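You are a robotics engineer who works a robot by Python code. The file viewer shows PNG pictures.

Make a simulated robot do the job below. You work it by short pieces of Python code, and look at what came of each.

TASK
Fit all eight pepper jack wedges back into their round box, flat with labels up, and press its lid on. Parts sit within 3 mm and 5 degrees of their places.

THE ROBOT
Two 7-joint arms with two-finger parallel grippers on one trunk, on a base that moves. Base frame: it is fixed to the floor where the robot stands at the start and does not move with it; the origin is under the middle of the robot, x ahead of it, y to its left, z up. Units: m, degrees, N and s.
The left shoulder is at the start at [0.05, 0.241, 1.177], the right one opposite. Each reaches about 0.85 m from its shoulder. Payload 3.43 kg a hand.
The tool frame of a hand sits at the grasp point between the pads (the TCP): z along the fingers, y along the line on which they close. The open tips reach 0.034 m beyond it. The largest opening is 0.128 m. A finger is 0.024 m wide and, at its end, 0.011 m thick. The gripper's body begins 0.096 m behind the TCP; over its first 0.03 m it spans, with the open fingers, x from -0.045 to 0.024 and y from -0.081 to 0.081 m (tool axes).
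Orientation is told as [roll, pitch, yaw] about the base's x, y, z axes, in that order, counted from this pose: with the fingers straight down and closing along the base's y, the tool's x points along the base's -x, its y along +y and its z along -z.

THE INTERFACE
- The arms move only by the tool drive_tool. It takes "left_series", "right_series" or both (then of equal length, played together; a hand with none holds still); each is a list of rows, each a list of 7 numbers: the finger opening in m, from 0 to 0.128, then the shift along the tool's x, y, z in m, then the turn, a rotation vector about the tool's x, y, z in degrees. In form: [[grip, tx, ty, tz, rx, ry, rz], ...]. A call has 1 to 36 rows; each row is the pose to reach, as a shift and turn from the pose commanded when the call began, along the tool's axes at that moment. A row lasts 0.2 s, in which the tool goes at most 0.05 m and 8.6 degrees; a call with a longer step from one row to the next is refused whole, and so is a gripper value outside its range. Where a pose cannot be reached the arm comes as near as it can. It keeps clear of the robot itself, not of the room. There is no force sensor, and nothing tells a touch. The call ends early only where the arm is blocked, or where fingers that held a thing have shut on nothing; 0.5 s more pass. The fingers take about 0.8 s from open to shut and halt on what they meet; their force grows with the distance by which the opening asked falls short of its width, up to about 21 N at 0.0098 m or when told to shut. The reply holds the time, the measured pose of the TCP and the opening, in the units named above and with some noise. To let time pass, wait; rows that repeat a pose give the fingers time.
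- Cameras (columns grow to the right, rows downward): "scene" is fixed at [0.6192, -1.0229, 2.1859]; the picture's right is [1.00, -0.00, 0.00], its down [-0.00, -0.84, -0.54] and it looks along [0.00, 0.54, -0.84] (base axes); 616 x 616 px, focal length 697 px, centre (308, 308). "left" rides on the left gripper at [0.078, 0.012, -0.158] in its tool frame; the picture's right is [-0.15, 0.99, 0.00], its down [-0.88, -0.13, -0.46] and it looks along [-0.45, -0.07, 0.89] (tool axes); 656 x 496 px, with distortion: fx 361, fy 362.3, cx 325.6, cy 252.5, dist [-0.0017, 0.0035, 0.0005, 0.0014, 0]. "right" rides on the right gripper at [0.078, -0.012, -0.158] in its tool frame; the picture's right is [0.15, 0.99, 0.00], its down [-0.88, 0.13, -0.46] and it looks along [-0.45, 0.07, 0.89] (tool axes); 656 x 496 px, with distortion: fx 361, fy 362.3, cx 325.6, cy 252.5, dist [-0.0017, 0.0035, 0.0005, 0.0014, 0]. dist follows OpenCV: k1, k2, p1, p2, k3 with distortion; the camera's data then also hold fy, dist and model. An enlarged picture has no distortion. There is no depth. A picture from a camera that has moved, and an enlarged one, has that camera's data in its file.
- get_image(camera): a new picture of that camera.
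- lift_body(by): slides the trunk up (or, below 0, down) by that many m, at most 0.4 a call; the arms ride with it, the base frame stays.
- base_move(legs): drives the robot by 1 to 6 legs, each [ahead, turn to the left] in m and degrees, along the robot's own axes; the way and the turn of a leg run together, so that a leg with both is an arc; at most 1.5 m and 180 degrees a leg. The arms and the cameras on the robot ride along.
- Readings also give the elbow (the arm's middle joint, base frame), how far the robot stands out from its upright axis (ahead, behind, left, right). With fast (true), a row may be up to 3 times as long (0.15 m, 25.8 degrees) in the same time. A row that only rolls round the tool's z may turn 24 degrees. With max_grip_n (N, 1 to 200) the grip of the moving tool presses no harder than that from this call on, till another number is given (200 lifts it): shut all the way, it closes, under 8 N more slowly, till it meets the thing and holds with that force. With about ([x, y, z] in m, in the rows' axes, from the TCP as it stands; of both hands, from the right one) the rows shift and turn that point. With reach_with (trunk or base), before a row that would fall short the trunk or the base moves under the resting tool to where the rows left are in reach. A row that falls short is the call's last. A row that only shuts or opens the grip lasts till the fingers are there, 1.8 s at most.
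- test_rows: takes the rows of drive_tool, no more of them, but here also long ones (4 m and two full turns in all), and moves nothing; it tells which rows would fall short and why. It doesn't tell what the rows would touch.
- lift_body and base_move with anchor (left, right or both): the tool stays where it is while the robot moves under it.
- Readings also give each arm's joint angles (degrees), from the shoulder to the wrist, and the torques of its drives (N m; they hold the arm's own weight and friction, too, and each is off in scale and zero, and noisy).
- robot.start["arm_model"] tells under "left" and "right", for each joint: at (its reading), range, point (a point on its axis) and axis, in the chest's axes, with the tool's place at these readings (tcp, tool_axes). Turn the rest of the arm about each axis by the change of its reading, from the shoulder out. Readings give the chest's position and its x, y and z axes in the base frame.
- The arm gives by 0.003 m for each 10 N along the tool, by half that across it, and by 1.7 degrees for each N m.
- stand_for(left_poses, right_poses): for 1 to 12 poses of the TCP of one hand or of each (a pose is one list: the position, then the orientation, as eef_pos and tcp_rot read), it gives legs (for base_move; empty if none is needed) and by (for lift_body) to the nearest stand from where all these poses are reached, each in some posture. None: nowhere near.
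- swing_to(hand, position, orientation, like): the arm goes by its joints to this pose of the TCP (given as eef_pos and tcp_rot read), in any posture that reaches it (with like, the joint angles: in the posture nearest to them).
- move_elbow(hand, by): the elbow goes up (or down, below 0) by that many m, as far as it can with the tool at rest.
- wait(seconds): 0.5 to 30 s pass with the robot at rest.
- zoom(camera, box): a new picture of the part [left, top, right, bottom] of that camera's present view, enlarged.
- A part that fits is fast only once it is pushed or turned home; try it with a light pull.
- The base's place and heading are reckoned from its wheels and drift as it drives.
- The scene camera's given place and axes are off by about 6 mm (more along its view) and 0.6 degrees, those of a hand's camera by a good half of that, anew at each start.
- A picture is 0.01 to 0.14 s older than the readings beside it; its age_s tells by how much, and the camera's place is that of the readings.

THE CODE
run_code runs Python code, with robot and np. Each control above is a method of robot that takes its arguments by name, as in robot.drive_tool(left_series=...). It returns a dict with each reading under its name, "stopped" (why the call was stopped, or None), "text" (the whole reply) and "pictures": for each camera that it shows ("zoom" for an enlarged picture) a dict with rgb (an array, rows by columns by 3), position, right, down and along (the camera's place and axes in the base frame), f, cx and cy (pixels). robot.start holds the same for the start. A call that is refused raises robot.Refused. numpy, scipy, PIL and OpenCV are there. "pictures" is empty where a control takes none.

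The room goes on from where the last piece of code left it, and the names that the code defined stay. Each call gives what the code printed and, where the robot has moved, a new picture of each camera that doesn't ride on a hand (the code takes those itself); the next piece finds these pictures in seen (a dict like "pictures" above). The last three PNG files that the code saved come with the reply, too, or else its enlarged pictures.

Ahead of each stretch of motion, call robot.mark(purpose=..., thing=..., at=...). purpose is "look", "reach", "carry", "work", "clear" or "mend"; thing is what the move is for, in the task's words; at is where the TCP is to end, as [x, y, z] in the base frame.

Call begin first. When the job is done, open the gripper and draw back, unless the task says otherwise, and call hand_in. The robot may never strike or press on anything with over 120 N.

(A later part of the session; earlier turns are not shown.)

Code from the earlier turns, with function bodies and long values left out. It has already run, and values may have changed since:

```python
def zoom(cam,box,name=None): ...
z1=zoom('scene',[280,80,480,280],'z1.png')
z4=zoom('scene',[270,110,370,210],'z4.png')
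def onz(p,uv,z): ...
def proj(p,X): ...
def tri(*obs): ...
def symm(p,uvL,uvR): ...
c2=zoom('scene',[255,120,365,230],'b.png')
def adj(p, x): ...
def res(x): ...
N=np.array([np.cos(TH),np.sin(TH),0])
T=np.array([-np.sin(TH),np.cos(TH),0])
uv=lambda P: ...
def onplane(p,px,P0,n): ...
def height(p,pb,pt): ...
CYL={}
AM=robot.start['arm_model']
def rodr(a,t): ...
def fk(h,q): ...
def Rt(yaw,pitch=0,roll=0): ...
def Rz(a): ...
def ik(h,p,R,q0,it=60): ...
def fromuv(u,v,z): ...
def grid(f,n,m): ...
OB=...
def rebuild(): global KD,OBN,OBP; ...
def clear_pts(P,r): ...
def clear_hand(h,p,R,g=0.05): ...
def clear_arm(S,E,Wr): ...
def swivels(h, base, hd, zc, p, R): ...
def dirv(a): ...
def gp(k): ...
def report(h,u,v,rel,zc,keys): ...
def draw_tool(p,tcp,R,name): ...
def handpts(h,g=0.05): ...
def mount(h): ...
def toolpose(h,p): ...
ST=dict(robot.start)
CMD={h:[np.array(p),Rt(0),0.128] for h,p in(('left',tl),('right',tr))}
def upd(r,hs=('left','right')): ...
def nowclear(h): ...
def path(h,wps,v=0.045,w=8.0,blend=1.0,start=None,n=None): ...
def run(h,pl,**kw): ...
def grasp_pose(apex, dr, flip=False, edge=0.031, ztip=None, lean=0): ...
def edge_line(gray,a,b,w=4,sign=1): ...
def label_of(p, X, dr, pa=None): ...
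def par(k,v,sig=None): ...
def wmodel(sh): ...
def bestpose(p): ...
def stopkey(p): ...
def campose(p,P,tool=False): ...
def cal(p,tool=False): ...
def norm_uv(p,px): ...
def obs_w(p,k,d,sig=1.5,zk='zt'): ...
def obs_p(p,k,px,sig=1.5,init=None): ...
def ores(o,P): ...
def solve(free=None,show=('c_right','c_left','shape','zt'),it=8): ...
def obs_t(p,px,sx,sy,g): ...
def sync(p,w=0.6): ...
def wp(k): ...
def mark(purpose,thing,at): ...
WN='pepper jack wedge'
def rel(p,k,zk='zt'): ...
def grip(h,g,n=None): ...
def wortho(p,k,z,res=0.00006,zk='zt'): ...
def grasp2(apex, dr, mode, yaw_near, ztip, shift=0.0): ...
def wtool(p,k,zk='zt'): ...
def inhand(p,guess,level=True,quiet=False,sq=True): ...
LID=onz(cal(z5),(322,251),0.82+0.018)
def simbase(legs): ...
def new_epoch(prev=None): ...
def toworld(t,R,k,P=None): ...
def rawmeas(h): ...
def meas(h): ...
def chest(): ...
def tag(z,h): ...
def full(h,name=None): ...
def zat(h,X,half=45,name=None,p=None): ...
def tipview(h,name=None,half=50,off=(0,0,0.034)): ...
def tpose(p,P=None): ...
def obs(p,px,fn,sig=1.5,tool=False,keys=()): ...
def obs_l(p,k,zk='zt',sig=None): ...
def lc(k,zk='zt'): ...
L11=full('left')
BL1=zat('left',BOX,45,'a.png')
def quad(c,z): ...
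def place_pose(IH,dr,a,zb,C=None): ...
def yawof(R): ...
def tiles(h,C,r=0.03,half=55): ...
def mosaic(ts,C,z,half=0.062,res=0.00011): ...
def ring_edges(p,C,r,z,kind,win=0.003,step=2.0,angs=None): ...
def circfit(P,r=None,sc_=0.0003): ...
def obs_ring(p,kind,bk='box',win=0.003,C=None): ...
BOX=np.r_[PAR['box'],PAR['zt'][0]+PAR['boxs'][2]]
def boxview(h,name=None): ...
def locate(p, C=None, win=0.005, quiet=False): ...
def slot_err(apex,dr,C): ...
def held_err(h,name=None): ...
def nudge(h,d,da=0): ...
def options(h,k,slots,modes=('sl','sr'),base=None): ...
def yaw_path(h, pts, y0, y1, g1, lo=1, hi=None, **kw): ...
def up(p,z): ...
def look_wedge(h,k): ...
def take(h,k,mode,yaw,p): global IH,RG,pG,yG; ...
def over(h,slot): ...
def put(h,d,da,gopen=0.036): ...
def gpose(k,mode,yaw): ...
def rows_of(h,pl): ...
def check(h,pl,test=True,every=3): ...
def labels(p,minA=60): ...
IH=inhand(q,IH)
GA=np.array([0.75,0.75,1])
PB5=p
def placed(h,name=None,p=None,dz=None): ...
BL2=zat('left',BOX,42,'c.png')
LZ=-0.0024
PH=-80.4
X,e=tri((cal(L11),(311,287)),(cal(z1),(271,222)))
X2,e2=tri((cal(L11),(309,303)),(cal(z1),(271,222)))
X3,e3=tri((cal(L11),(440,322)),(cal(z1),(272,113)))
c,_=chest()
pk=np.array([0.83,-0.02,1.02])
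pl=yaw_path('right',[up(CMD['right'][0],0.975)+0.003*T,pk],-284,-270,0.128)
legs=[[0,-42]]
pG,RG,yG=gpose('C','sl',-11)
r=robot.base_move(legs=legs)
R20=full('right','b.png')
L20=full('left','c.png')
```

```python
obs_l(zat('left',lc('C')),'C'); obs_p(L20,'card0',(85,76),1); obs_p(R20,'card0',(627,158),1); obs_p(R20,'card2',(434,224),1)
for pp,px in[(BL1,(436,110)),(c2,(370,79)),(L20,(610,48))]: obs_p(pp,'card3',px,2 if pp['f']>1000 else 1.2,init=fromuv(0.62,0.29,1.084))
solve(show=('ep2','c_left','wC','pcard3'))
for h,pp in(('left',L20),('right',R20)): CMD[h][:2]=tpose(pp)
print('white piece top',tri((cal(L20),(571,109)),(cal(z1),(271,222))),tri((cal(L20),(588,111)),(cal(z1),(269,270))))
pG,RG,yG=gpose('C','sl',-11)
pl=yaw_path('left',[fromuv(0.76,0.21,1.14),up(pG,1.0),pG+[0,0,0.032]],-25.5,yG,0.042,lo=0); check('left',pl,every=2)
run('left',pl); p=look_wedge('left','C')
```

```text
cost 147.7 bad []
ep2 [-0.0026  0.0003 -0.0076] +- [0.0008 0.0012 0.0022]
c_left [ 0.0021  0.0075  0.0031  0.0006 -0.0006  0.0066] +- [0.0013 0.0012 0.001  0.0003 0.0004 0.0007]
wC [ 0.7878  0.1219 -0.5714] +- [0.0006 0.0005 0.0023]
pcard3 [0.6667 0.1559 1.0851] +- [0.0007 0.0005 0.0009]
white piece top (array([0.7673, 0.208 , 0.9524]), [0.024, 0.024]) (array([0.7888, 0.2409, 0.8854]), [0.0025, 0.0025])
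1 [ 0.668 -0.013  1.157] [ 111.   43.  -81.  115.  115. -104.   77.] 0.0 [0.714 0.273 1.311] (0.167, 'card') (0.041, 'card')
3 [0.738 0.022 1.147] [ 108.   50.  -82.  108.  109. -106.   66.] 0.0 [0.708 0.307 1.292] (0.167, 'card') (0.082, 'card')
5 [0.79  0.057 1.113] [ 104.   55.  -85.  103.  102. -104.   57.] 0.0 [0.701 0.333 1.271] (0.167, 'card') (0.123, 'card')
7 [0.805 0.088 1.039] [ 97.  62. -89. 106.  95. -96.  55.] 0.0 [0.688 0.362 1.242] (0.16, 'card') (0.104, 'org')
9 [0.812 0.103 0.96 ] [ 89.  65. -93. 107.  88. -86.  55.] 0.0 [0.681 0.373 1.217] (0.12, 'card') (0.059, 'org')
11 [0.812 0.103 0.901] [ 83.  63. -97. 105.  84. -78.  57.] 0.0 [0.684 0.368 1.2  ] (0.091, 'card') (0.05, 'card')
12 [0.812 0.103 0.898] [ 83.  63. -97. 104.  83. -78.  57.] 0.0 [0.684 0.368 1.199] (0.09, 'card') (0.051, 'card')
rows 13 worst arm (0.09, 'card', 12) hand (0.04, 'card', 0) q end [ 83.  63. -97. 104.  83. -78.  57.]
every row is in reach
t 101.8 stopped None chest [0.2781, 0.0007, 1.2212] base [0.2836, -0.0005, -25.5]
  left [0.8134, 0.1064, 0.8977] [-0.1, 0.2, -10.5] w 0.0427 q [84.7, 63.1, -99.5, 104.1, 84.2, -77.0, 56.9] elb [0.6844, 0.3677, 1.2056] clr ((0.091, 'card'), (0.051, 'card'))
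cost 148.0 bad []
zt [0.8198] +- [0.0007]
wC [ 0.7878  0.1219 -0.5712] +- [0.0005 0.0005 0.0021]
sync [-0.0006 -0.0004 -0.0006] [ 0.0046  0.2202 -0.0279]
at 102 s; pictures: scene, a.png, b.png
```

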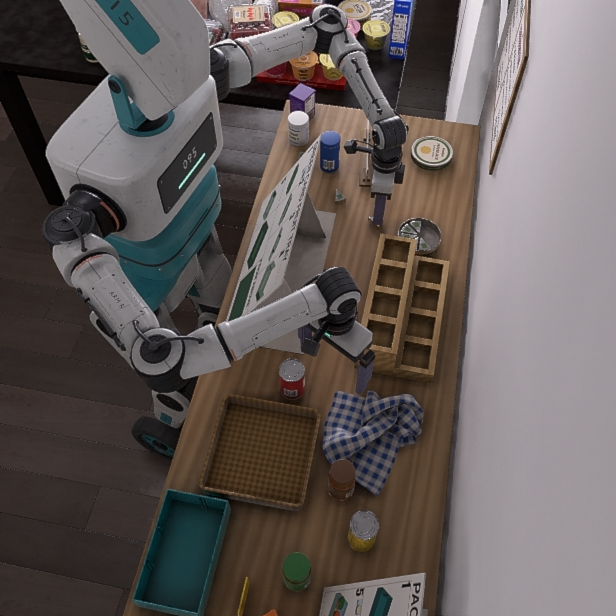

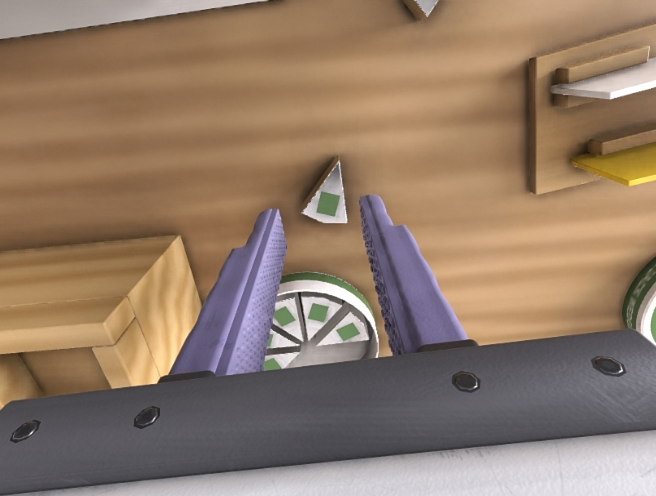

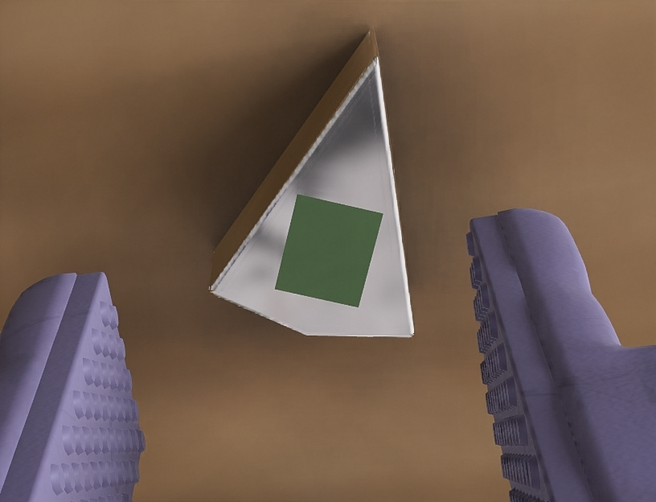

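```python
LC=full('left'); print('white piece',tri((cal(LC),(610,99)),(cal(z1),(269,270))))
take('left','C','sl',-11,p)
```

```text
white piece (array([0.7884, 0.2328, 0.8954]), [0.0011, 0.0011])
label height check 0.0002
t 103.1 stopped None chest [0.2782, 0.0008, 1.221] base [0.2836, -0.0005, -25.5]
  left [0.8135, 0.1087, 0.8652] [0.1, -0.3, -10.6] w 0.0427 q [83.1, 61.9, -103.1, 102.5, 82.0, -72.0, 57.4] elb [0.685, 0.3633, 1.1953] clr ((0.078, 'card'), (0.057, 'org'))
label in tool [0.0015 0.003  0.0286] depth 0.0051 squeeze,angles [-0.    -0.034] rms 0.01 px [356.9 256.6]
vs model [-0.0011  0.0005 -0.0001]
depth 0.0051
sync [ 0.0008  0.0007 -0.0002] [ 0.0602 -0.3198 -0.0533]
t 104.5 stopped None chest [0.2781, 0.0008, 1.221] base [0.2836, -0.0005, -25.5]
  left [0.8136, 0.1086, 0.8652] [0.1, -0.3, -10.6] w 0.0273 q [83.1, 61.9, -103.1, 102.5, 82.0, -72.0, 57.4] elb [0.685, 0.3633, 1.1953] clr ((0.078, 'card'), (0.062, 'org'))
label in tool [0.0016 0.0037 0.0286] depth 0.0051 squeeze,angles [ 0.016 -0.139] rms 0.04 px [363.1 254.7]
label in tool [0.0021 0.0038 0.0274] depth 0.0063 squeeze,angles [ 0.023 -0.179  0.792 -0.441] rms 0.03 px [363.1 254.7]
at 105 s; pictures: scene, a.png, b.png
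```

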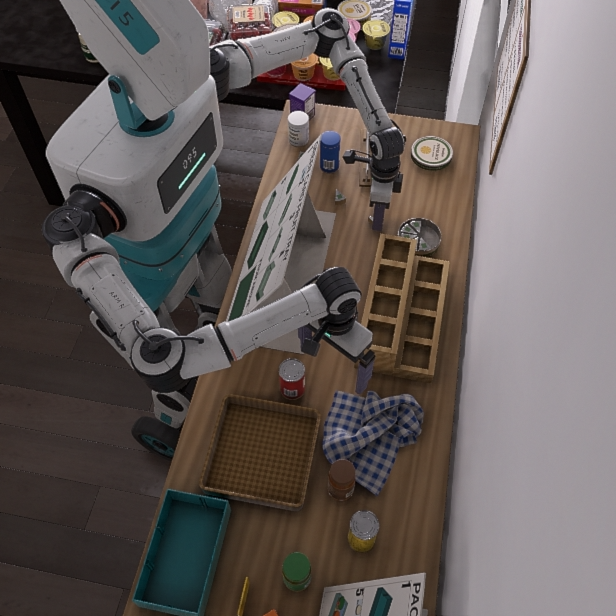

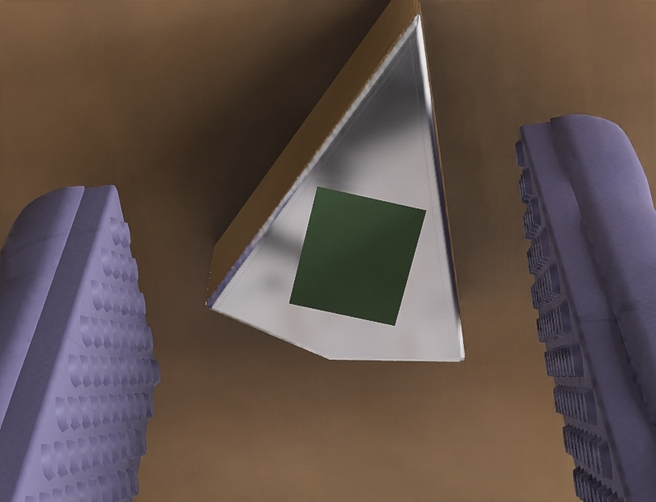

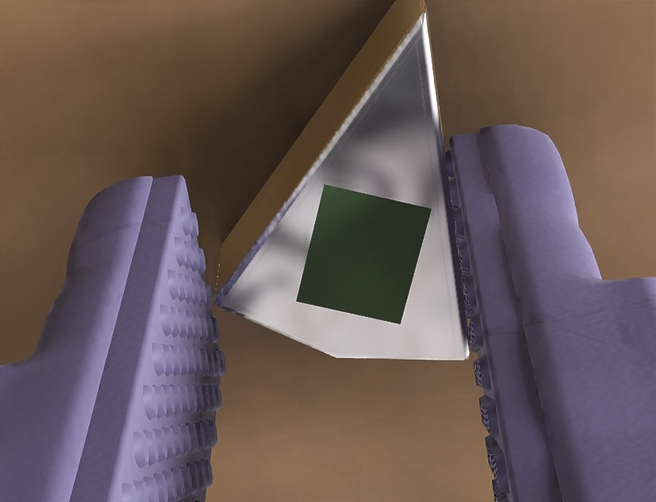

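```python
OB['rack']=np.vstack([grid(lambda a,b:np.array([0.788+a*0.018,0.232+a*0.21,0.83+b*0.07]),22,8),grid(lambda a,b:np.array([0.836+a*0.006,0.245+a*0.08,0.83+b*0.045]),9,6)]); rebuild()
pP,RP=over('left',PH+45); mark('carry',WN,pP)
pl=yaw_path('left',[up(pG,0.912),up(BOX+[0,0.015,0],0.912),pP+[0,0,0.02]],yG,yawof(RP),0.023,v=0.03); check('left',pl,every=0)
run('left',pl); q=tipview('left'); IH=inhand(q,IH); p,C,d,da=held_err('left','a.png')
```

```text
rows 10 worst arm (0.053, 'wall', 9) hand (0.038, 'org', 8) q end [ 85.  38. -98.  62.  92. -78.  36.]
every row is in reach
t 106.9 stopped None chest [0.2781, 0.0008, 1.2207] base [0.2836, -0.0005, -25.5]
  left [0.9394, 0.0387, 0.8991] [-0.1, -0.1, -12.9] w 0.0271 q [84.7, 38.8, -97.6, 62.1, 91.4, -78.3, 36.3] elb [0.7305, 0.2451, 1.1957] clr ((0.055, 'wall'), (0.038, 'org'))
label in tool [0.0015 0.0037 0.0288] depth 0.0049 squeeze,angles [0.02  0.076] rms 0.03 px [362.8 254.7]
box seen [0.91   0.0563 0.8437] n 279 0 med 7e-05
held: slot, radial, across, turn (np.float64(-35.4), np.float64(-0.48), np.float64(-0.52), np.float64(0.27)) tip above rim 21.2 tilt 0.0
at 107 s; pictures: scene, a.png
```

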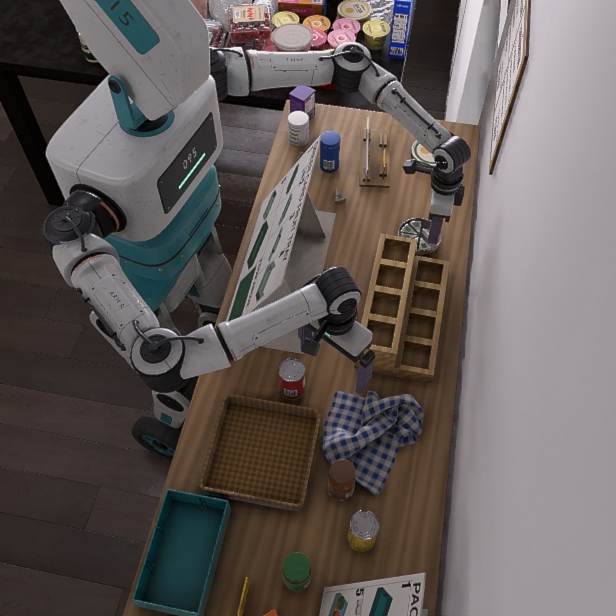

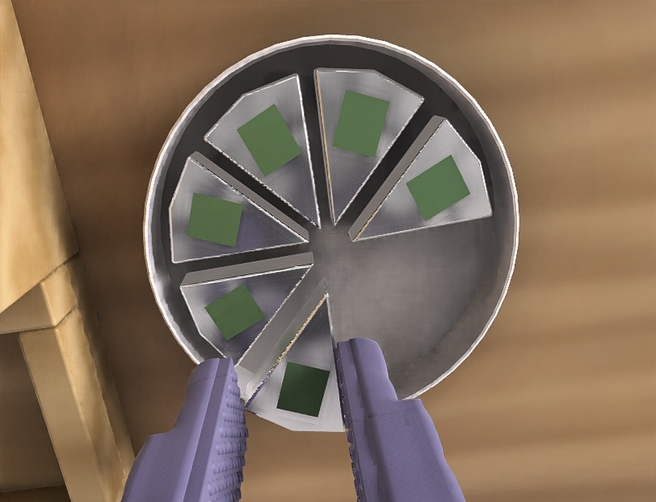

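```python
obs_ring(p,'outer',win=0.003,C=C); solve(show=('c_left','box'))
p=put('left',d*GA,da)
pG,RG,yG=gpose('B','sr',-97); print('sr',[clear_hand('left',pG+[0,0,z],RG,0.04) for z in(0,0.02,0.032,0.05)])
pG,RG,yG=gpose('B','bl',-152); print('bl',[clear_hand('left',pG+[0,0,z],RG,0.05) for z in(0,0.02,0.032,0.05)])
pG,RG,yG=gpose('B','sr',-97)
pl=yaw_path('left',[up(CMD['left'][0],0.915),fromuv(0.80,0.31,0.915),up(pG,0.905)+0.04*N-0.005*T,pG+[0,0,0.028]],-13,yG,0.04,hi=3,v=0.04); check('left',pl,every=1)
```

```text
outer 139 139 [0.9101 0.0563 0.053 ] 0.0001
cost 158.3 bad []
c_left [ 0.0022  0.0075  0.0031  0.0006 -0.0006  0.0066] +- [0.0012 0.0011 0.001  0.0003 0.0003 0.0007]
box [0.91   0.0558] +- [0.0005 0.0006]
t 108.1 stopped None chest [0.2781, 0.0008, 1.2207] base [0.2836, -0.0005, -25.5]
  left [0.9427, 0.0379, 0.8794] [-0.1, 0.0, -13.3] w 0.0271 q [82.5, 37.8, -97.4, 59.9, 90.9, -76.6, 34.8] elb [0.7343, 0.2431, 1.1849] clr ((0.052, 'wall'), (0.039, 'org'))
box seen [0.9105 0.0555 0.8433] n 311 0 med 8e-05
held: slot, radial, across, turn (np.float64(-35.4), np.float64(0.52), np.float64(1.15), np.float64(-0.11)) tip above rim 1.6 tilt 0.08
t 108.9 stopped None chest [0.2781, 0.0008, 1.2207] base [0.2836, -0.0005, -25.5]
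  left [0.9425, 0.0378, 0.8792] [-0.1, 0.0, -13.3] w 0.0362 q [82.5, 37.8, -97.4, 60.0, 90.9, -76.5, 34.8] elb [0.7343, 0.2431, 1.1849] clr ((0.052, 'wall'), (0.035, 'org'))
box seen [0.9105 0.0556 0.8435] n 311 0 med 7e-05
 placed slot -170.4 radial -0.59 across -0.00 turn 0.17 label 14.20 x 11.98
 placed slot -125.4 radial 0.17 across 0.50 turn 0.27 label 14.55 x 12.47
 placed slot -80.4 radial 0.51 across 1.42 turn -0.25 label 14.33 x 12.11
 placed slot -35.4 radial 0.22 across 0.85 turn 0.01 label 13.93 x 11.86
 placed slot 99.6 radial -0.07 across -1.41 turn 0.98 label 14.03 x 11.96
 placed slot 144.6 radial -0.37 across 0.72 turn -0.06 label 14.16 x 12.06
sync [0.0002 0.0003 0.0005] [-0.0653  0.0225  0.0793]
sr [(0.02, 'card'), (0.023, 'card'), (0.019, 'card'), (0.014, 'card')]
bl [(0.026, 'card'), (0.033, 'card'), (0.036, 'card'), (0.034, 'card')]
0 [0.939 0.033 0.882] [ 83.  38. -97.  60.  91. -77.  35.] 0.0 [0.732 0.239 1.186] (0.052, 'wall') (0.034, 'org')
1 [0.938 0.034 0.897] [ 84.  39. -97.  62.  91. -78.  35.] 0.0 [0.732 0.245 1.193] (0.054, 'wall') (0.035, 'org')
2 [0.931 0.042 0.912] [ 86.  42. -97.  66.  91. -80.  33.] 0.0 [0.73  0.259 1.201] (0.062, 'wall') (0.036, 'org')
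3 [0.918 0.057 0.915] [ 86.  46. -97.  73.  91. -80.  29.] 0.0 [0.724 0.281 1.204] (0.078, 'wall') (0.043, 'org')
4 [0.903 0.074 0.915] [ 87.  50. -98.  79.  90. -80.  22.] 0.0 [0.717 0.304 1.205] (0.096, 'wall') (0.053, 'org')
5 [0.889 0.09  0.915] [ 87.  54. -98.  84.  89. -79.  16.] 0.0 [0.709 0.324 1.207] (0.114, 'wall') (0.065, 'org')
6 [0.875 0.106 0.915] [ 87.  58. -98.  89.  89. -79.  10.] 0.0 [0.699 0.343 1.208] (0.126, 'card') (0.078, 'org')
7 [0.86  0.122 0.915] [ 87.  62. -99.  94.  88. -79.   3.] 0.0 [0.689 0.361 1.21 ] (0.124, 'card') (0.091, 'org')
8 [0.845 0.136 0.914] [ 87.  66. -99.  99.  87. -79.  -4.] 0.0 [0.678 0.378 1.21 ] (0.121, 'card') (0.091, 'rack')
9 [0.827 0.146 0.913] [  87.   69. -100.  103.   86.  -78.  -10.] 0.0 [0.666 0.392 1.211] (0.114, 'card') (0.08, 'rack')
10 [0.808 0.155 0.91 ] [  87.   72. -100.  108.   85.  -78.  -15.] 0.0 [0.655 0.405 1.211] (0.104, 'card') (0.071, 'rack')
11 [0.787 0.164 0.908] [  87.   76. -101.  113.   84.  -77.  -22.] 0.0 [0.643 0.418 1.211] (0.089, 'card') (0.059, 'rack')
12 [0.767 0.172 0.905] [  86.   79. -102.  118.   82.  -77.  -27.] 0.0 [0.629 0.431 1.212] (0.07, 'card') (0.048, 'card')
13 [0.742 0.182 0.899] [  85.   82. -103.  123.   80.  -76.  -28.] 0.0 [0.614 0.443 1.211] (0.048, 'card') (0.03, 'card')
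14 [0.725 0.188 0.895] [  85.   85. -103.  126.   78.  -75.  -28.] 0.0 [0.603 0.451 1.211] (0.035, 'card') (0.021, 'card')
15 [0.722 0.189 0.894] [  84.   85. -104.  127.   78.  -75.  -27.] 0.0 [0.602 0.452 1.212] (0.032, 'card') (0.02, 'card')
rows 16 worst arm (0.032, 'card', 15) hand (0.02, 'card', 15) q end [  84.   85. -104.  127.   78.  -75.  -27.]
every row is in reach
at 109 s; pictures: scene, a.png
```

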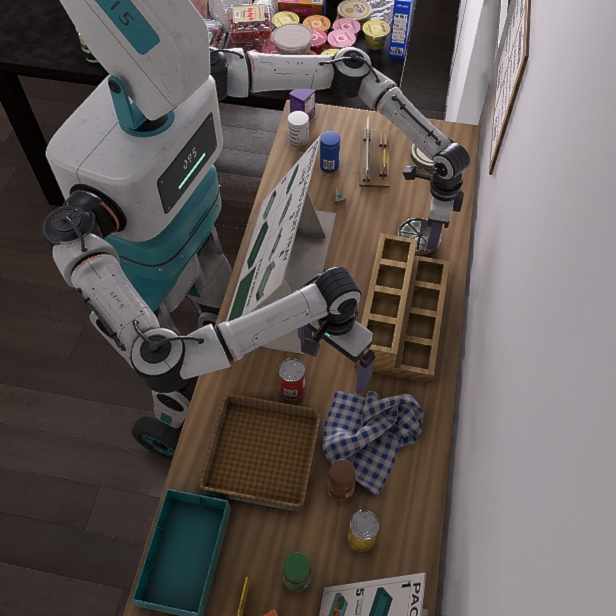

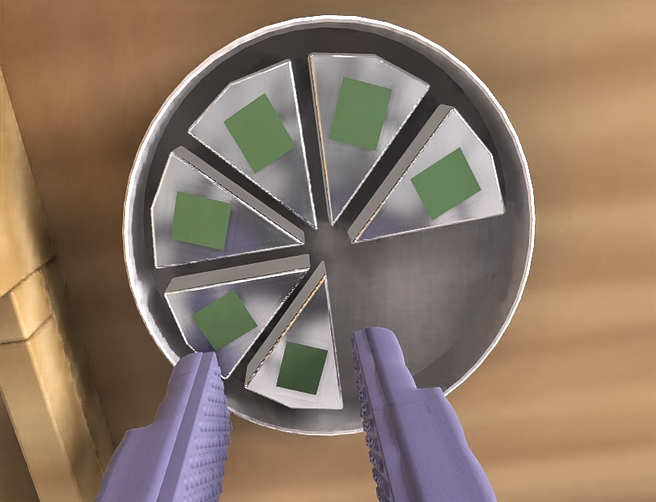

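```python
mark('reach',WN,pG); run('left',pl); p=look_wedge('left','B'); z=zoom('scene',[280,70,400,190],'c.png')
```

```text
t 112.6 stopped None chest [0.2782, 0.0007, 1.2209] base [0.2836, -0.0005, -25.5]
  left [0.7246, 0.1923, 0.8944] [0.3, 0.1, -96.1] w 0.0394 q [83.7, 85.6, -102.9, 126.8, 77.7, -74.9, -27.6] elb [0.6005, 0.4517, 1.212] clr ((0.033, 'card'), (0.02, 'card'))
cost 159.4 bad []
zt [0.8198] +- [0.0007]
wB [ 0.7116  0.2174 -1.3072] +- [0.0006 0.0005 0.0026]
sync [-0.0002  0.0003  0.0006] [-0.0124 -0.2744  0.091 ]
at 113 s; pictures: scene, a.png, b.png, c.png
```

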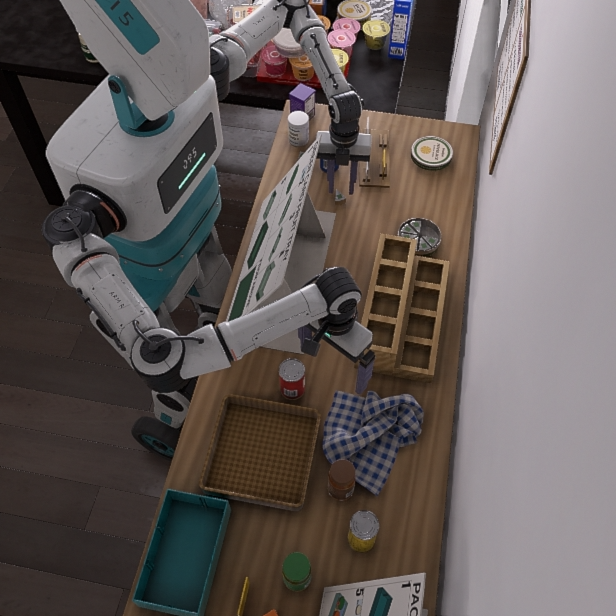

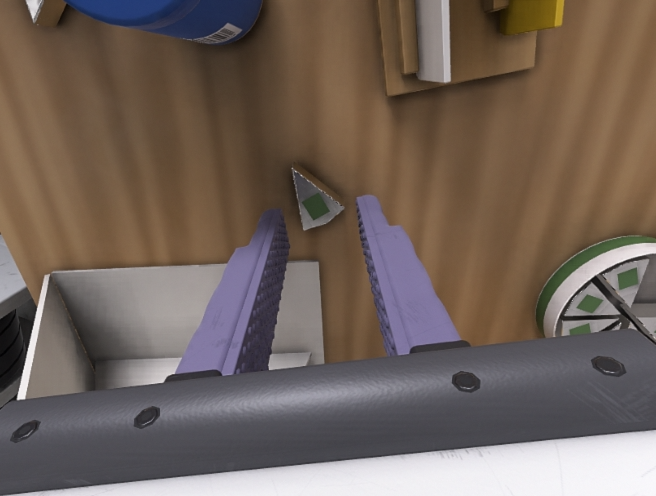

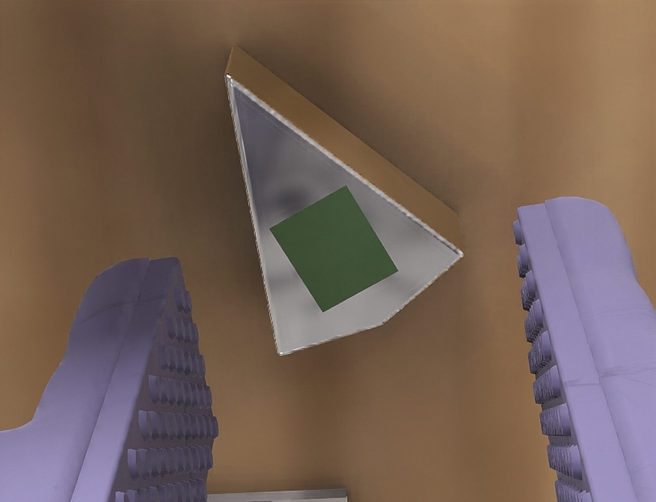

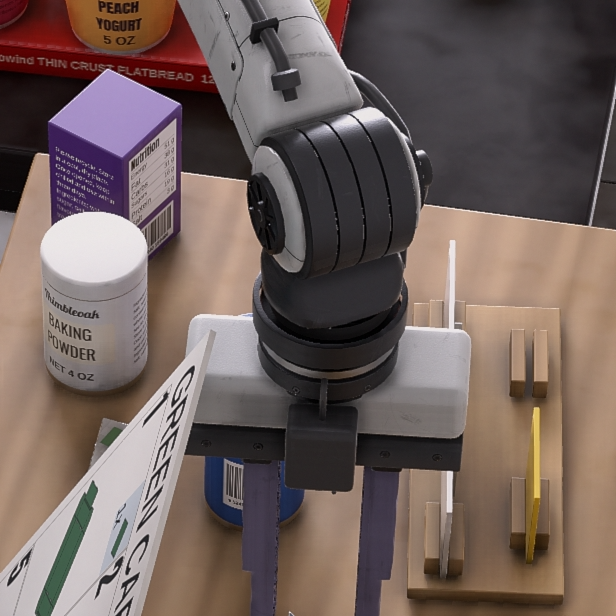

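```python
take('left','B','sr',-97,p)
pP,RP=over('left',PH+90); mark('carry',WN,pP)
pl=yaw_path('left',[pG+[0,0,0.02],up(pG,0.90)+0.04*N-0.005*T,fromuv(0.81,0.29,0.914),pP+[0,0,0.021]],yG,yawof(RP),0.023,lo=2,v=0.04); check('left',pl,every=3)
```

```text
label height check 0.0003
t 113.7 stopped None chest [0.2782, 0.0008, 1.2209] base [0.2836, -0.0005, -25.5]
  left [0.7236, 0.1921, 0.8648] [0.2, 0.1, -96.1] w 0.0394 q [80.0, 83.6, -104.9, 124.5, 74.3, -70.5, -26.6] elb [0.6066, 0.4457, 1.2047] clr ((0.019, 'card'), (0.019, 'card'))
label in tool [ 0.0017 -0.0036  0.0284] depth 0.0053 squeeze,angles [-0.     0.015] rms 0.05 px [296.3 264.2]
vs model [-0.0001 -0.0002 -0.0003]
depth 0.0052
sync [-0.0002 -0.0001 -0.0003] [ 0.0289 -0.13    0.231 ]
t 115.1 stopped None chest [0.2781, 0.0008, 1.2209] base [0.2836, -0.0005, -25.5]
  left [0.7235, 0.192, 0.8649] [0.0, -0.2, -96.3] w 0.0275 q [80.0, 83.6, -104.7, 124.5, 74.4, -70.5, -26.8] elb [0.6066, 0.4457, 1.2047] clr ((0.021, 'card'), (0.021, 'card'))
label in tool [ 0.002  -0.0035  0.0283] depth 0.0054 squeeze,angles [0.018 0.253] rms 0.03 px [296.4 262. ]
label in tool [ 0.0024 -0.0034  0.0273] depth 0.0064 squeeze,angles [0.023 0.182 0.789 0.119] rms 0.03 px [296.4 262. ]
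2 [0.75  0.179 0.895] [  84.   81. -101.  121.   80.  -75.  -28.] 0.0 [0.62  0.438 1.209] (0.052, 'card') (0.038, 'card')
5 [0.805 0.147 0.907] [ 85.  71. -99. 108.  84. -78. -12.] 0.0 [0.659 0.401 1.208] (0.098, 'card') (0.076, 'rack')
8 [0.853 0.116 0.913] [ 86.  62. -98.  95.  87. -79.   6.] 0.0 [0.689 0.361 1.207] (0.118, 'card') (0.088, 'org')
11 [0.904 0.087 0.906] [ 85.  52. -97.  79.  89. -79.  23.] 0.0 [0.713 0.312 1.2  ] (0.098, 'wall') (0.069, 'org')
14 [0.945 0.065 0.899] [ 84.  43. -96.  63.  91. -79.  34.] 0.0 [0.728 0.265 1.193] (0.053, 'wall') (0.053, 'wall')
15 [0.946 0.064 0.899] [ 84.  42. -96.  62.  91. -79.  34.] 0.0 [0.728 0.263 1.193] (0.052, 'wall') (0.051, 'wall')
rows 16 worst arm (0.021, 'card', 0) hand (0.021, 'card', 0) q end [ 84.  42. -96.  62.  91. -79.  34.]
every row is in reach
at 115 s; pictures: scene, a.png, b.png
```

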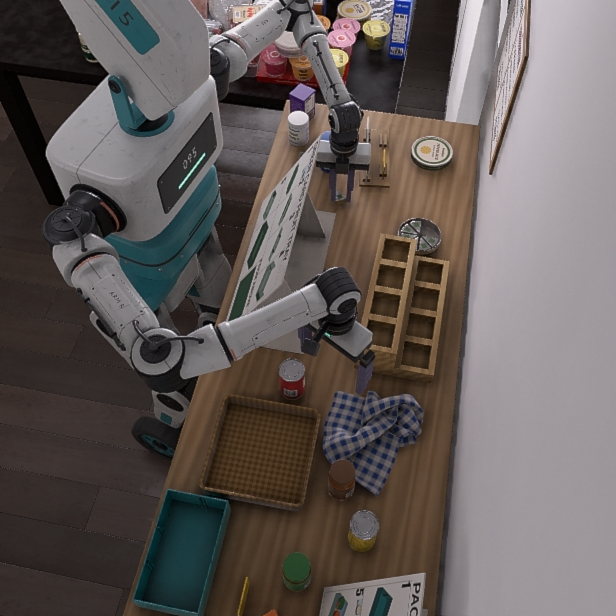

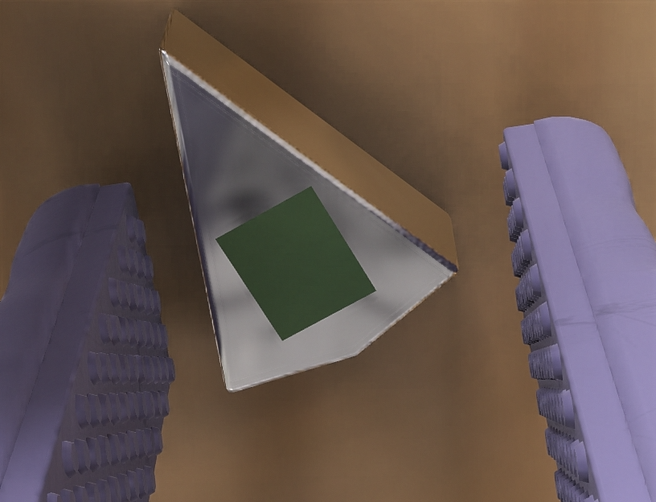

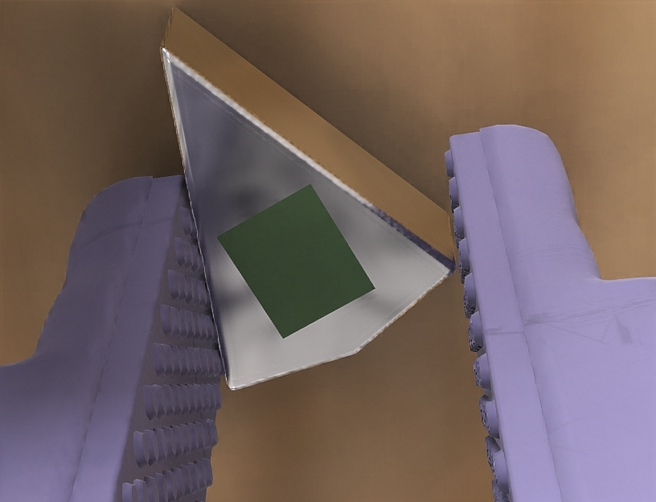

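```python
ih0=IH
run('left',pl); q=tipview('left'); IH=inhand(q,IH); p,C,d,da=held_err('left','b.png')
assert np.linalg.norm(IH[0]-ih0[0])<0.0015 and np.linalg.norm(d[:2])<0.004 and abs(da)<2
p=put('left',d*GA,da); LB=full('left','c.png')
```

```text
t 118.6 stopped None chest [0.277, 0.0003, 1.2217] base [0.2836, -0.0005, -25.5]
  left [0.9485, 0.0693, 0.899] [0.0, 0.3, -12.1] w 0.0279 q [84.1, 42.1, -97.0, 61.8, 91.5, -78.6, 33.4] elb [0.7301, 0.2658, 1.1959] clr ((0.051, 'wall'), (0.051, 'wall'))
label in tool [ 0.0018 -0.0036  0.0288] depth 0.0049 squeeze,angles [ 0.015 -0.   ] rms 0.05 px [296.5 261.9]
box seen [0.9111 0.0561 0.8442] n 257 0 med 7e-05
held: slot, radial, across, turn (np.float64(9.6), np.float64(-0.85), np.float64(-0.15), np.float64(-0.27)) tip above rim 20.5 tilt 0.0
t 119.8 stopped None chest [0.277, 0.0004, 1.2217] base [0.2836, -0.0005, -25.5]
  left [0.9494, 0.0683, 0.879] [-0.1, 0.3, -11.7] w 0.0279 q [81.9, 41.2, -96.9, 60.2, 90.8, -76.5, 33.3] elb [0.7279, 0.2578, 1.1852] clr ((0.05, 'wall'), (0.05, 'wall'))
box seen [0.9107 0.0564 0.8446] n 301 0 med 7e-05
held: slot, radial, across, turn (np.float64(9.6), np.float64(0.01), np.float64(-1.13), np.float64(0.11)) tip above rim 0.7 tilt 0.07
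t 120.6 stopped None chest [0.277, 0.0004, 1.2217] base [0.2836, -0.0005, -25.5]
  left [0.9495, 0.0684, 0.8789] [-0.1, 0.2, -11.7] w 0.0354 q [81.9, 41.2, -96.9, 60.2, 90.8, -76.5, 33.3] elb [0.7279, 0.2578, 1.1852] clr ((0.05, 'wall'), (0.05, 'wall'))
box seen [0.9108 0.0565 0.8445] n 291 0 med 6e-05
 placed slot -170.4 radial -0.50 across -0.10 turn 0.11 label 13.98 x 11.98
 placed slot -125.4 radial 0.26 across 0.24 turn 0.56 label 13.99 x 11.98
 placed slot -80.4 radial 0.34 across 1.45 turn -0.06 label 13.94 x 11.95
 placed slot 9.6 radial -0.18 across -0.88 turn -0.10 label 13.94 x 11.91
 placed slot 99.6 radial 0.04 across -1.57 turn 0.40 label 14.40 x 12.64
 placed slot 144.6 radial -0.28 across 0.47 turn 2.18 label 14.00 x 12.15
sync [-0.0002 -0.0004 -0.0006] [ 0.0114  0.1656 -0.1557]
at 121 s; pictures: scene, b.png, a.png, c.png
```

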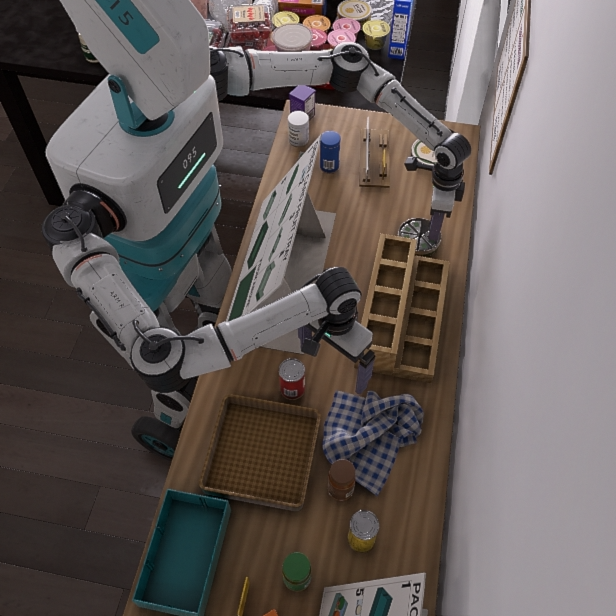

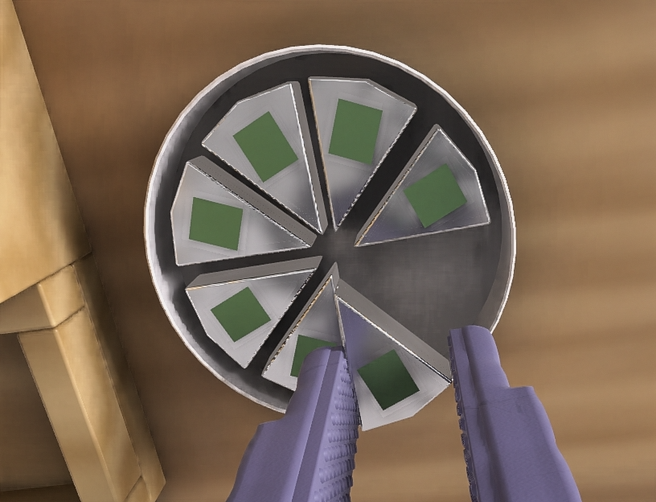

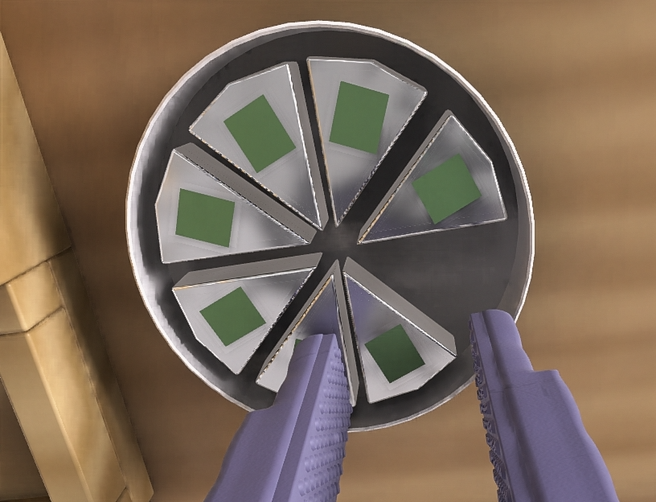

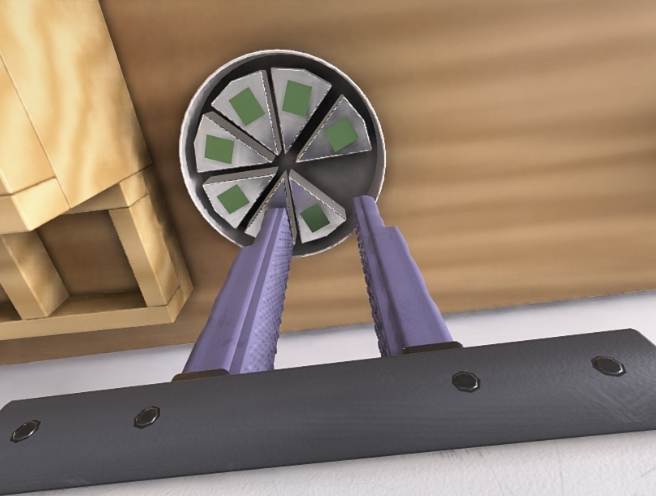

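```python
for k,C_ in(('blue',np.array([0.6984,0.3149,0.921])),('white',onz(cal(z4),(174,50),0.9))):
    r_=CYL[k][1]; print(k,C_,CYL[k]); OB[k]=grid(lambda a,b:np.array([C_[0]+r_*np.cos(a*6.283),C_[1]+r_*np.sin(a*6.283),0.82+b*(C_[2]-0.82)]),33,14)
rebuild()
pG,RG,yG=gpose('A','br',-47); mark('reach',WN,pG); print(clear_hand('left',pG,RG,0.048))
pl=yaw_path('left',[up(CMD['left'][0],0.92),fromuv(0.78,0.38,0.995),fromuv(0.68,0.45,0.997),up(pG,0.995),pG+[0,0,0.034]],-12,yG,0.048,hi=3,v=0.042); check('left',pl,every=2)
run('left',pl); p=look_wedge('left','A')
```

```text
blue [0.6984 0.3149 0.921 ] (array([0.696 , 0.314 , 0.9229]), np.float64(0.0258636089121469))
white [0.6163 0.416  0.9   ] (array([0.6133, 0.4159, 0.9009]), np.float64(0.02779666839165175))
(0.021, 'blue')
1 [0.945 0.067 0.904] [ 84.  43. -96.  63.  91. -79.  34.] 0.0 [0.726 0.266 1.196] (0.054, 'wall') (0.054, 'wall')
3 [0.911 0.114 0.946] [ 89.  56. -96.  80.  91. -83.  31.] 0.0 [0.705 0.33  1.217] (0.097, 'wall') (0.095, 'wall')
5 [0.866 0.177 0.978] [ 93.  70. -96.  95.  91. -87.  22.] 0.0 [0.661 0.397 1.227] (0.154, 'wall') (0.087, 'rack')
7 [0.815 0.238 0.995] [ 96.  85. -94. 108.  91. -91.  11.] 0.0 [0.602 0.45  1.225] (0.178, 'card') (0.062, 'rack')
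9 [0.757 0.293 0.997] [ 97. 100. -94. 118.  90. -93.  -1.] 0.0 [0.529 0.488 1.216] (0.174, 'card') (0.047, 'blue')
11 [0.679 0.318 0.996] [ 97. 116. -93. 133.  90. -95.  -4.] 0.0 [0.445 0.505 1.206] (0.172, 'card') (0.04, 'blue')
13 [0.628 0.33  0.964] [ 95. 128. -98. 140.  85. -90.  -8.] 0.0 [0.381 0.502 1.203] (0.166, 'card') (0.026, 'blue')
15 [0.626 0.33  0.904] [  93.  126. -112.  138.   74.  -79.   -7.] 0.0 [0.389 0.503 1.204] (0.14, 'card') (0.021, 'blue')
16 [0.626 0.33  0.9  ] [  93.  126. -113.  138.   73.  -78.   -7.] 0.0001 [0.39  0.503 1.204] (0.139, 'card') (0.021, 'blue')
rows 17 worst arm (0.051, 'wall', 0) hand (0.021, 'blue', 15) q end [  93.  126. -113.  138.   73.  -78.   -7.]
every row is in reach
t 124.4 stopped None chest [0.277, 0.0004, 1.2212] base [0.2836, -0.0005, -25.5]
  left [0.627, 0.3336, 0.8999] [-0.1, 0.1, -46.6] w 0.0464 q [95.2, 126.7, -114.0, 137.6, 73.0, -79.3, -7.8] elb [0.3834, 0.5065, 1.1966] clr ((0.14, 'card'), (0.022, 'blue'))
cost 160.7 bad []
zt [0.8199] +- [0.0007]
wA [0.6108 0.3176 0.972 ] +- [0.0007 0.0005 0.003 ]
sync [ 0.0003  0.0006 -0.0002] [ 0.0251  0.1661 -0.1097]
at 124 s; pictures: scene, a.png, b.png
```

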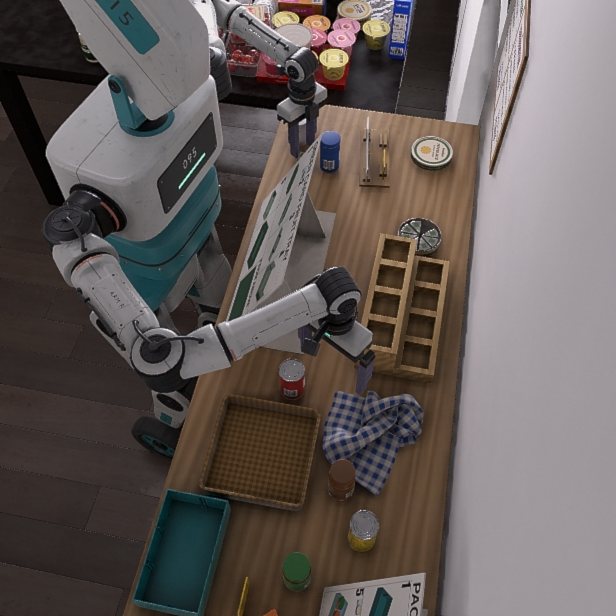

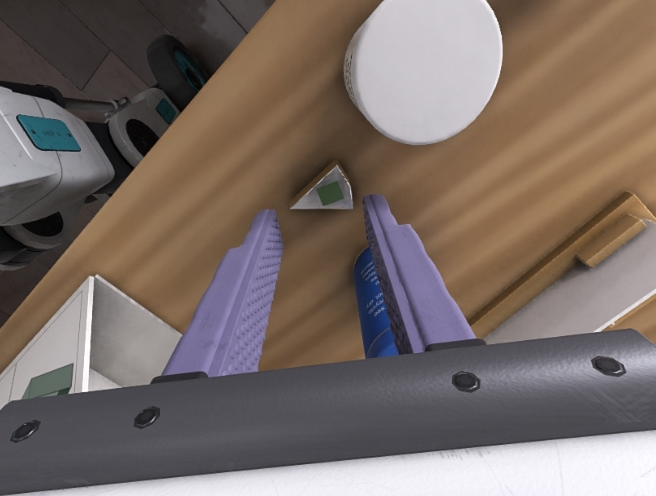

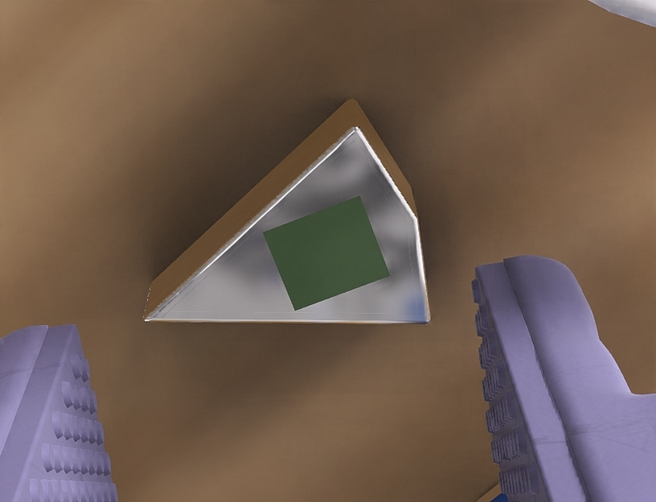

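```python
CMD['left'][2]=0.05
take('left','A','br',-47,p); ih0=IH
assert 0.037<ST['left_width']<0.041
pP,RP=over('left',PH+135); mark('carry',WN,pP)
pl=yaw_path('left',[up(pG,1.003),fromuv(0.68,0.45,1.005),fromuv(0.79,0.38,1.0),up(pP,0.93),pP+[0,0,0.02]],yG,yawof(RP),0.034,v=0.042); check('left',pl,every=0)
run('left',pl); q=tipview('left'); IH=inhand(q,IH); p,C,d,da=held_err('left','c.png')
```

```text
label height check 0.0003
t 125.6 stopped None chest [0.2772, 0.0002, 1.2209] base [0.2836, -0.0005, -25.5]
  left [0.6275, 0.3336, 0.8664] [-0.1, 0.2, -46.6] w 0.0506 q [94.0, 123.8, -121.3, 135.0, 67.9, -72.5, -5.6] elb [0.4015, 0.5023, 1.1996] clr ((0.132, 'card'), (0.021, 'blue'))
label in tool [0.0073 0.0072 0.0284] depth 0.0053 squeeze,angles [-0.     0.031] rms 0.04 px [387.7 202. ]
vs model [ 0.0002  0.0011 -0.001 ]
depth 0.005
sync [0.0007 0.0004 0.0003] [ 0.0949  0.1856 -0.1187]
t 126.8 stopped None chest [0.2772, 0.0002, 1.2209] base [0.2836, -0.0005, -25.5]
  left [0.6275, 0.3336, 0.8665] [-0.1, 0.2, -46.6] w 0.0393 q [94.0, 123.8, -121.3, 135.0, 67.9, -72.4, -5.7] elb [0.4015, 0.5023, 1.1996] clr ((0.132, 'card'), (0.022, 'blue'))
label in tool [0.0073 0.0071 0.0285] depth 0.0052 squeeze,angles [ 0.021 -0.139] rms 0.02 px [386.6 202.3]
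label in tool [0.0075 0.0071 0.0279] depth 0.0058 squeeze,angles [ 0.025 -0.172  0.002  0.572] rms 0.01 px [386.6 202.3]
rows 18 worst arm (0.07, 'wall', 16) hand (0.023, 'blue', 0) q end [ 85.  46. -97.  69.  91. -78.   1.]
every row is in reach
t 130.8 stopped None chest [0.2779, -0.0009, 1.2229] base [0.2836, -0.0005, -25.5]
  left [0.9314, 0.078, 0.8981] [-0.1, -0.2, -47.6] w 0.0393 q [83.8, 46.3, -96.4, 69.3, 89.9, -78.2, 1.4] elb [0.7252, 0.2864, 1.1963] clr ((0.071, 'wall'), (0.058, 'org'))
label in tool [0.007  0.007  0.0292] depth 0.0045 squeeze,angles [ 0.015 -0.197] rms 0.31 px [386.6 202.5]
box seen [0.9107 0.0558 0.8439] n 166 97 med 7e-05
held: slot, radial, across, turn (np.float64(54.6), np.float64(-1.07), np.float64(0.11), np.float64(-0.21)) tip above rim 20.4 tilt 0.0
at 131 s; pictures: scene, a.png, b.png, c.png
```

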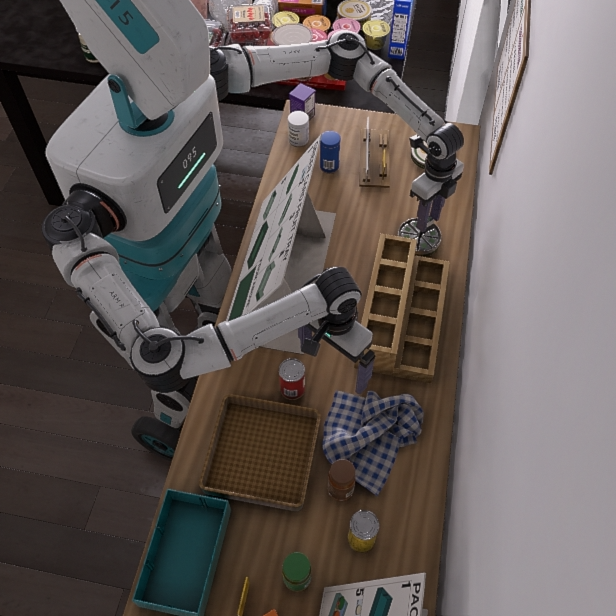

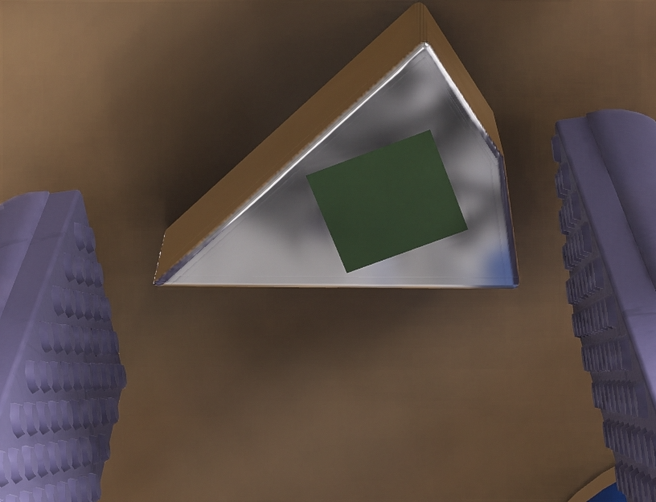

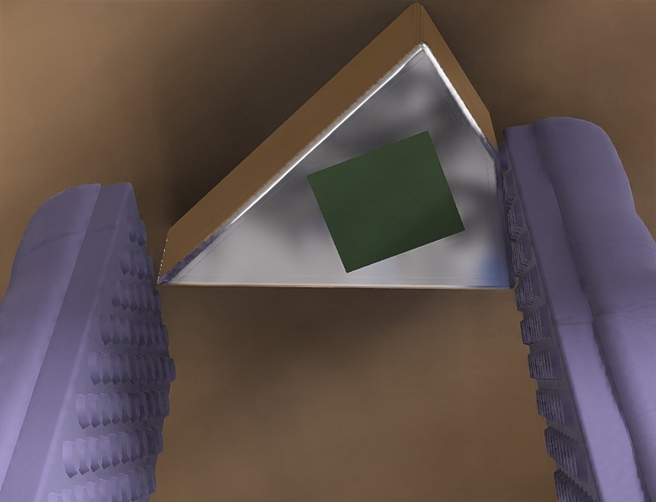

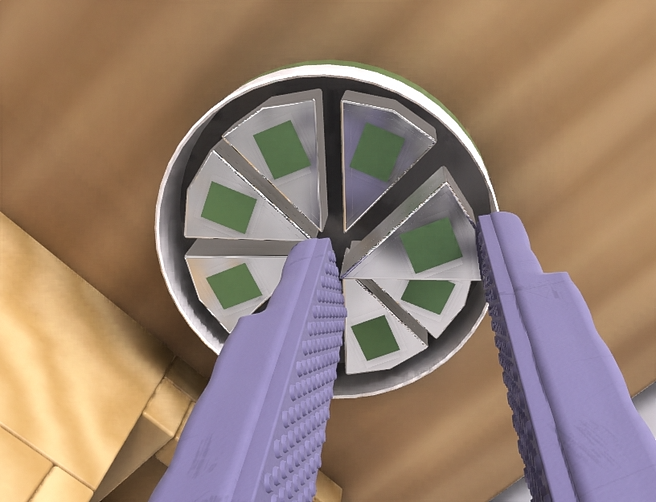

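```python
IH=ih0; p,C,d,da=held_err('left')
p=put('left',d*GA,da,0.047)
```

```text
box seen [0.9107 0.0559 0.8439] n 166 97 med 7e-05
held: slot, radial, across, turn (np.float64(54.6), np.float64(-1.04), np.float64(0.26), np.float64(-0.02)) tip above rim 20.3 tilt 0.34
t 132.0 stopped None chest [0.2779, -0.0009, 1.2229] base [0.2836, -0.0005, -25.5]
  left [0.932, 0.0781, 0.8805] [0.0, 0.0, -47.5] w 0.0393 q [81.7, 45.4, -96.4, 67.6, 89.3, -76.2, 0.7] elb [0.725, 0.2807, 1.1895] clr ((0.07, 'wall'), (0.058, 'org'))
box seen [0.9108 0.0564 0.8445] n 171 72 med 7e-05
held: slot, radial, across, turn (np.float64(54.6), np.float64(0.05), np.float64(-0.62), np.float64(0.07)) tip above rim 1.5 tilt 0.26
t 132.8 stopped None chest [0.2779, -0.0009, 1.2229] base [0.2836, -0.0005, -25.5]
  left [0.932, 0.078, 0.8804] [0.0, -0.1, -47.5] w 0.0471 q [81.6, 45.4, -96.4, 67.6, 89.3, -76.2, 0.7] elb [0.725, 0.2807, 1.1895] clr ((0.071, 'wall'), (0.054, 'org'))
box seen [0.9108 0.0563 0.8444] n 178 71 med 6e-05
 placed slot -170.4 radial -0.51 across -0.12 turn 0.12 label 13.98 x 11.98
 placed slot -125.4 radial 0.23 across -0.75 turn 10.07 label 14.13 x 10.43
 placed slot -35.4 radial 0.13 across 0.99 turn -0.13 label 13.92 x 11.92
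 placed slot 9.6 radial -0.16 across -0.82 turn 0.09 label 13.93 x 11.94
 placed slot 54.6 radial 0.36 across -0.38 turn 1.59 label 14.01 x 12.25
 placed slot 99.6 radial 0.17 across -1.66 turn 2.74 label 14.31 x 12.55
 placed slot 144.6 radial -0.26 across 0.58 turn 0.19 label 14.00 x 11.99
sync [ 0.0002 -0.0001  0.0009] [-0.1234 -0.0426  0.0549]
at 133 s; pictures: scene, a.png
```

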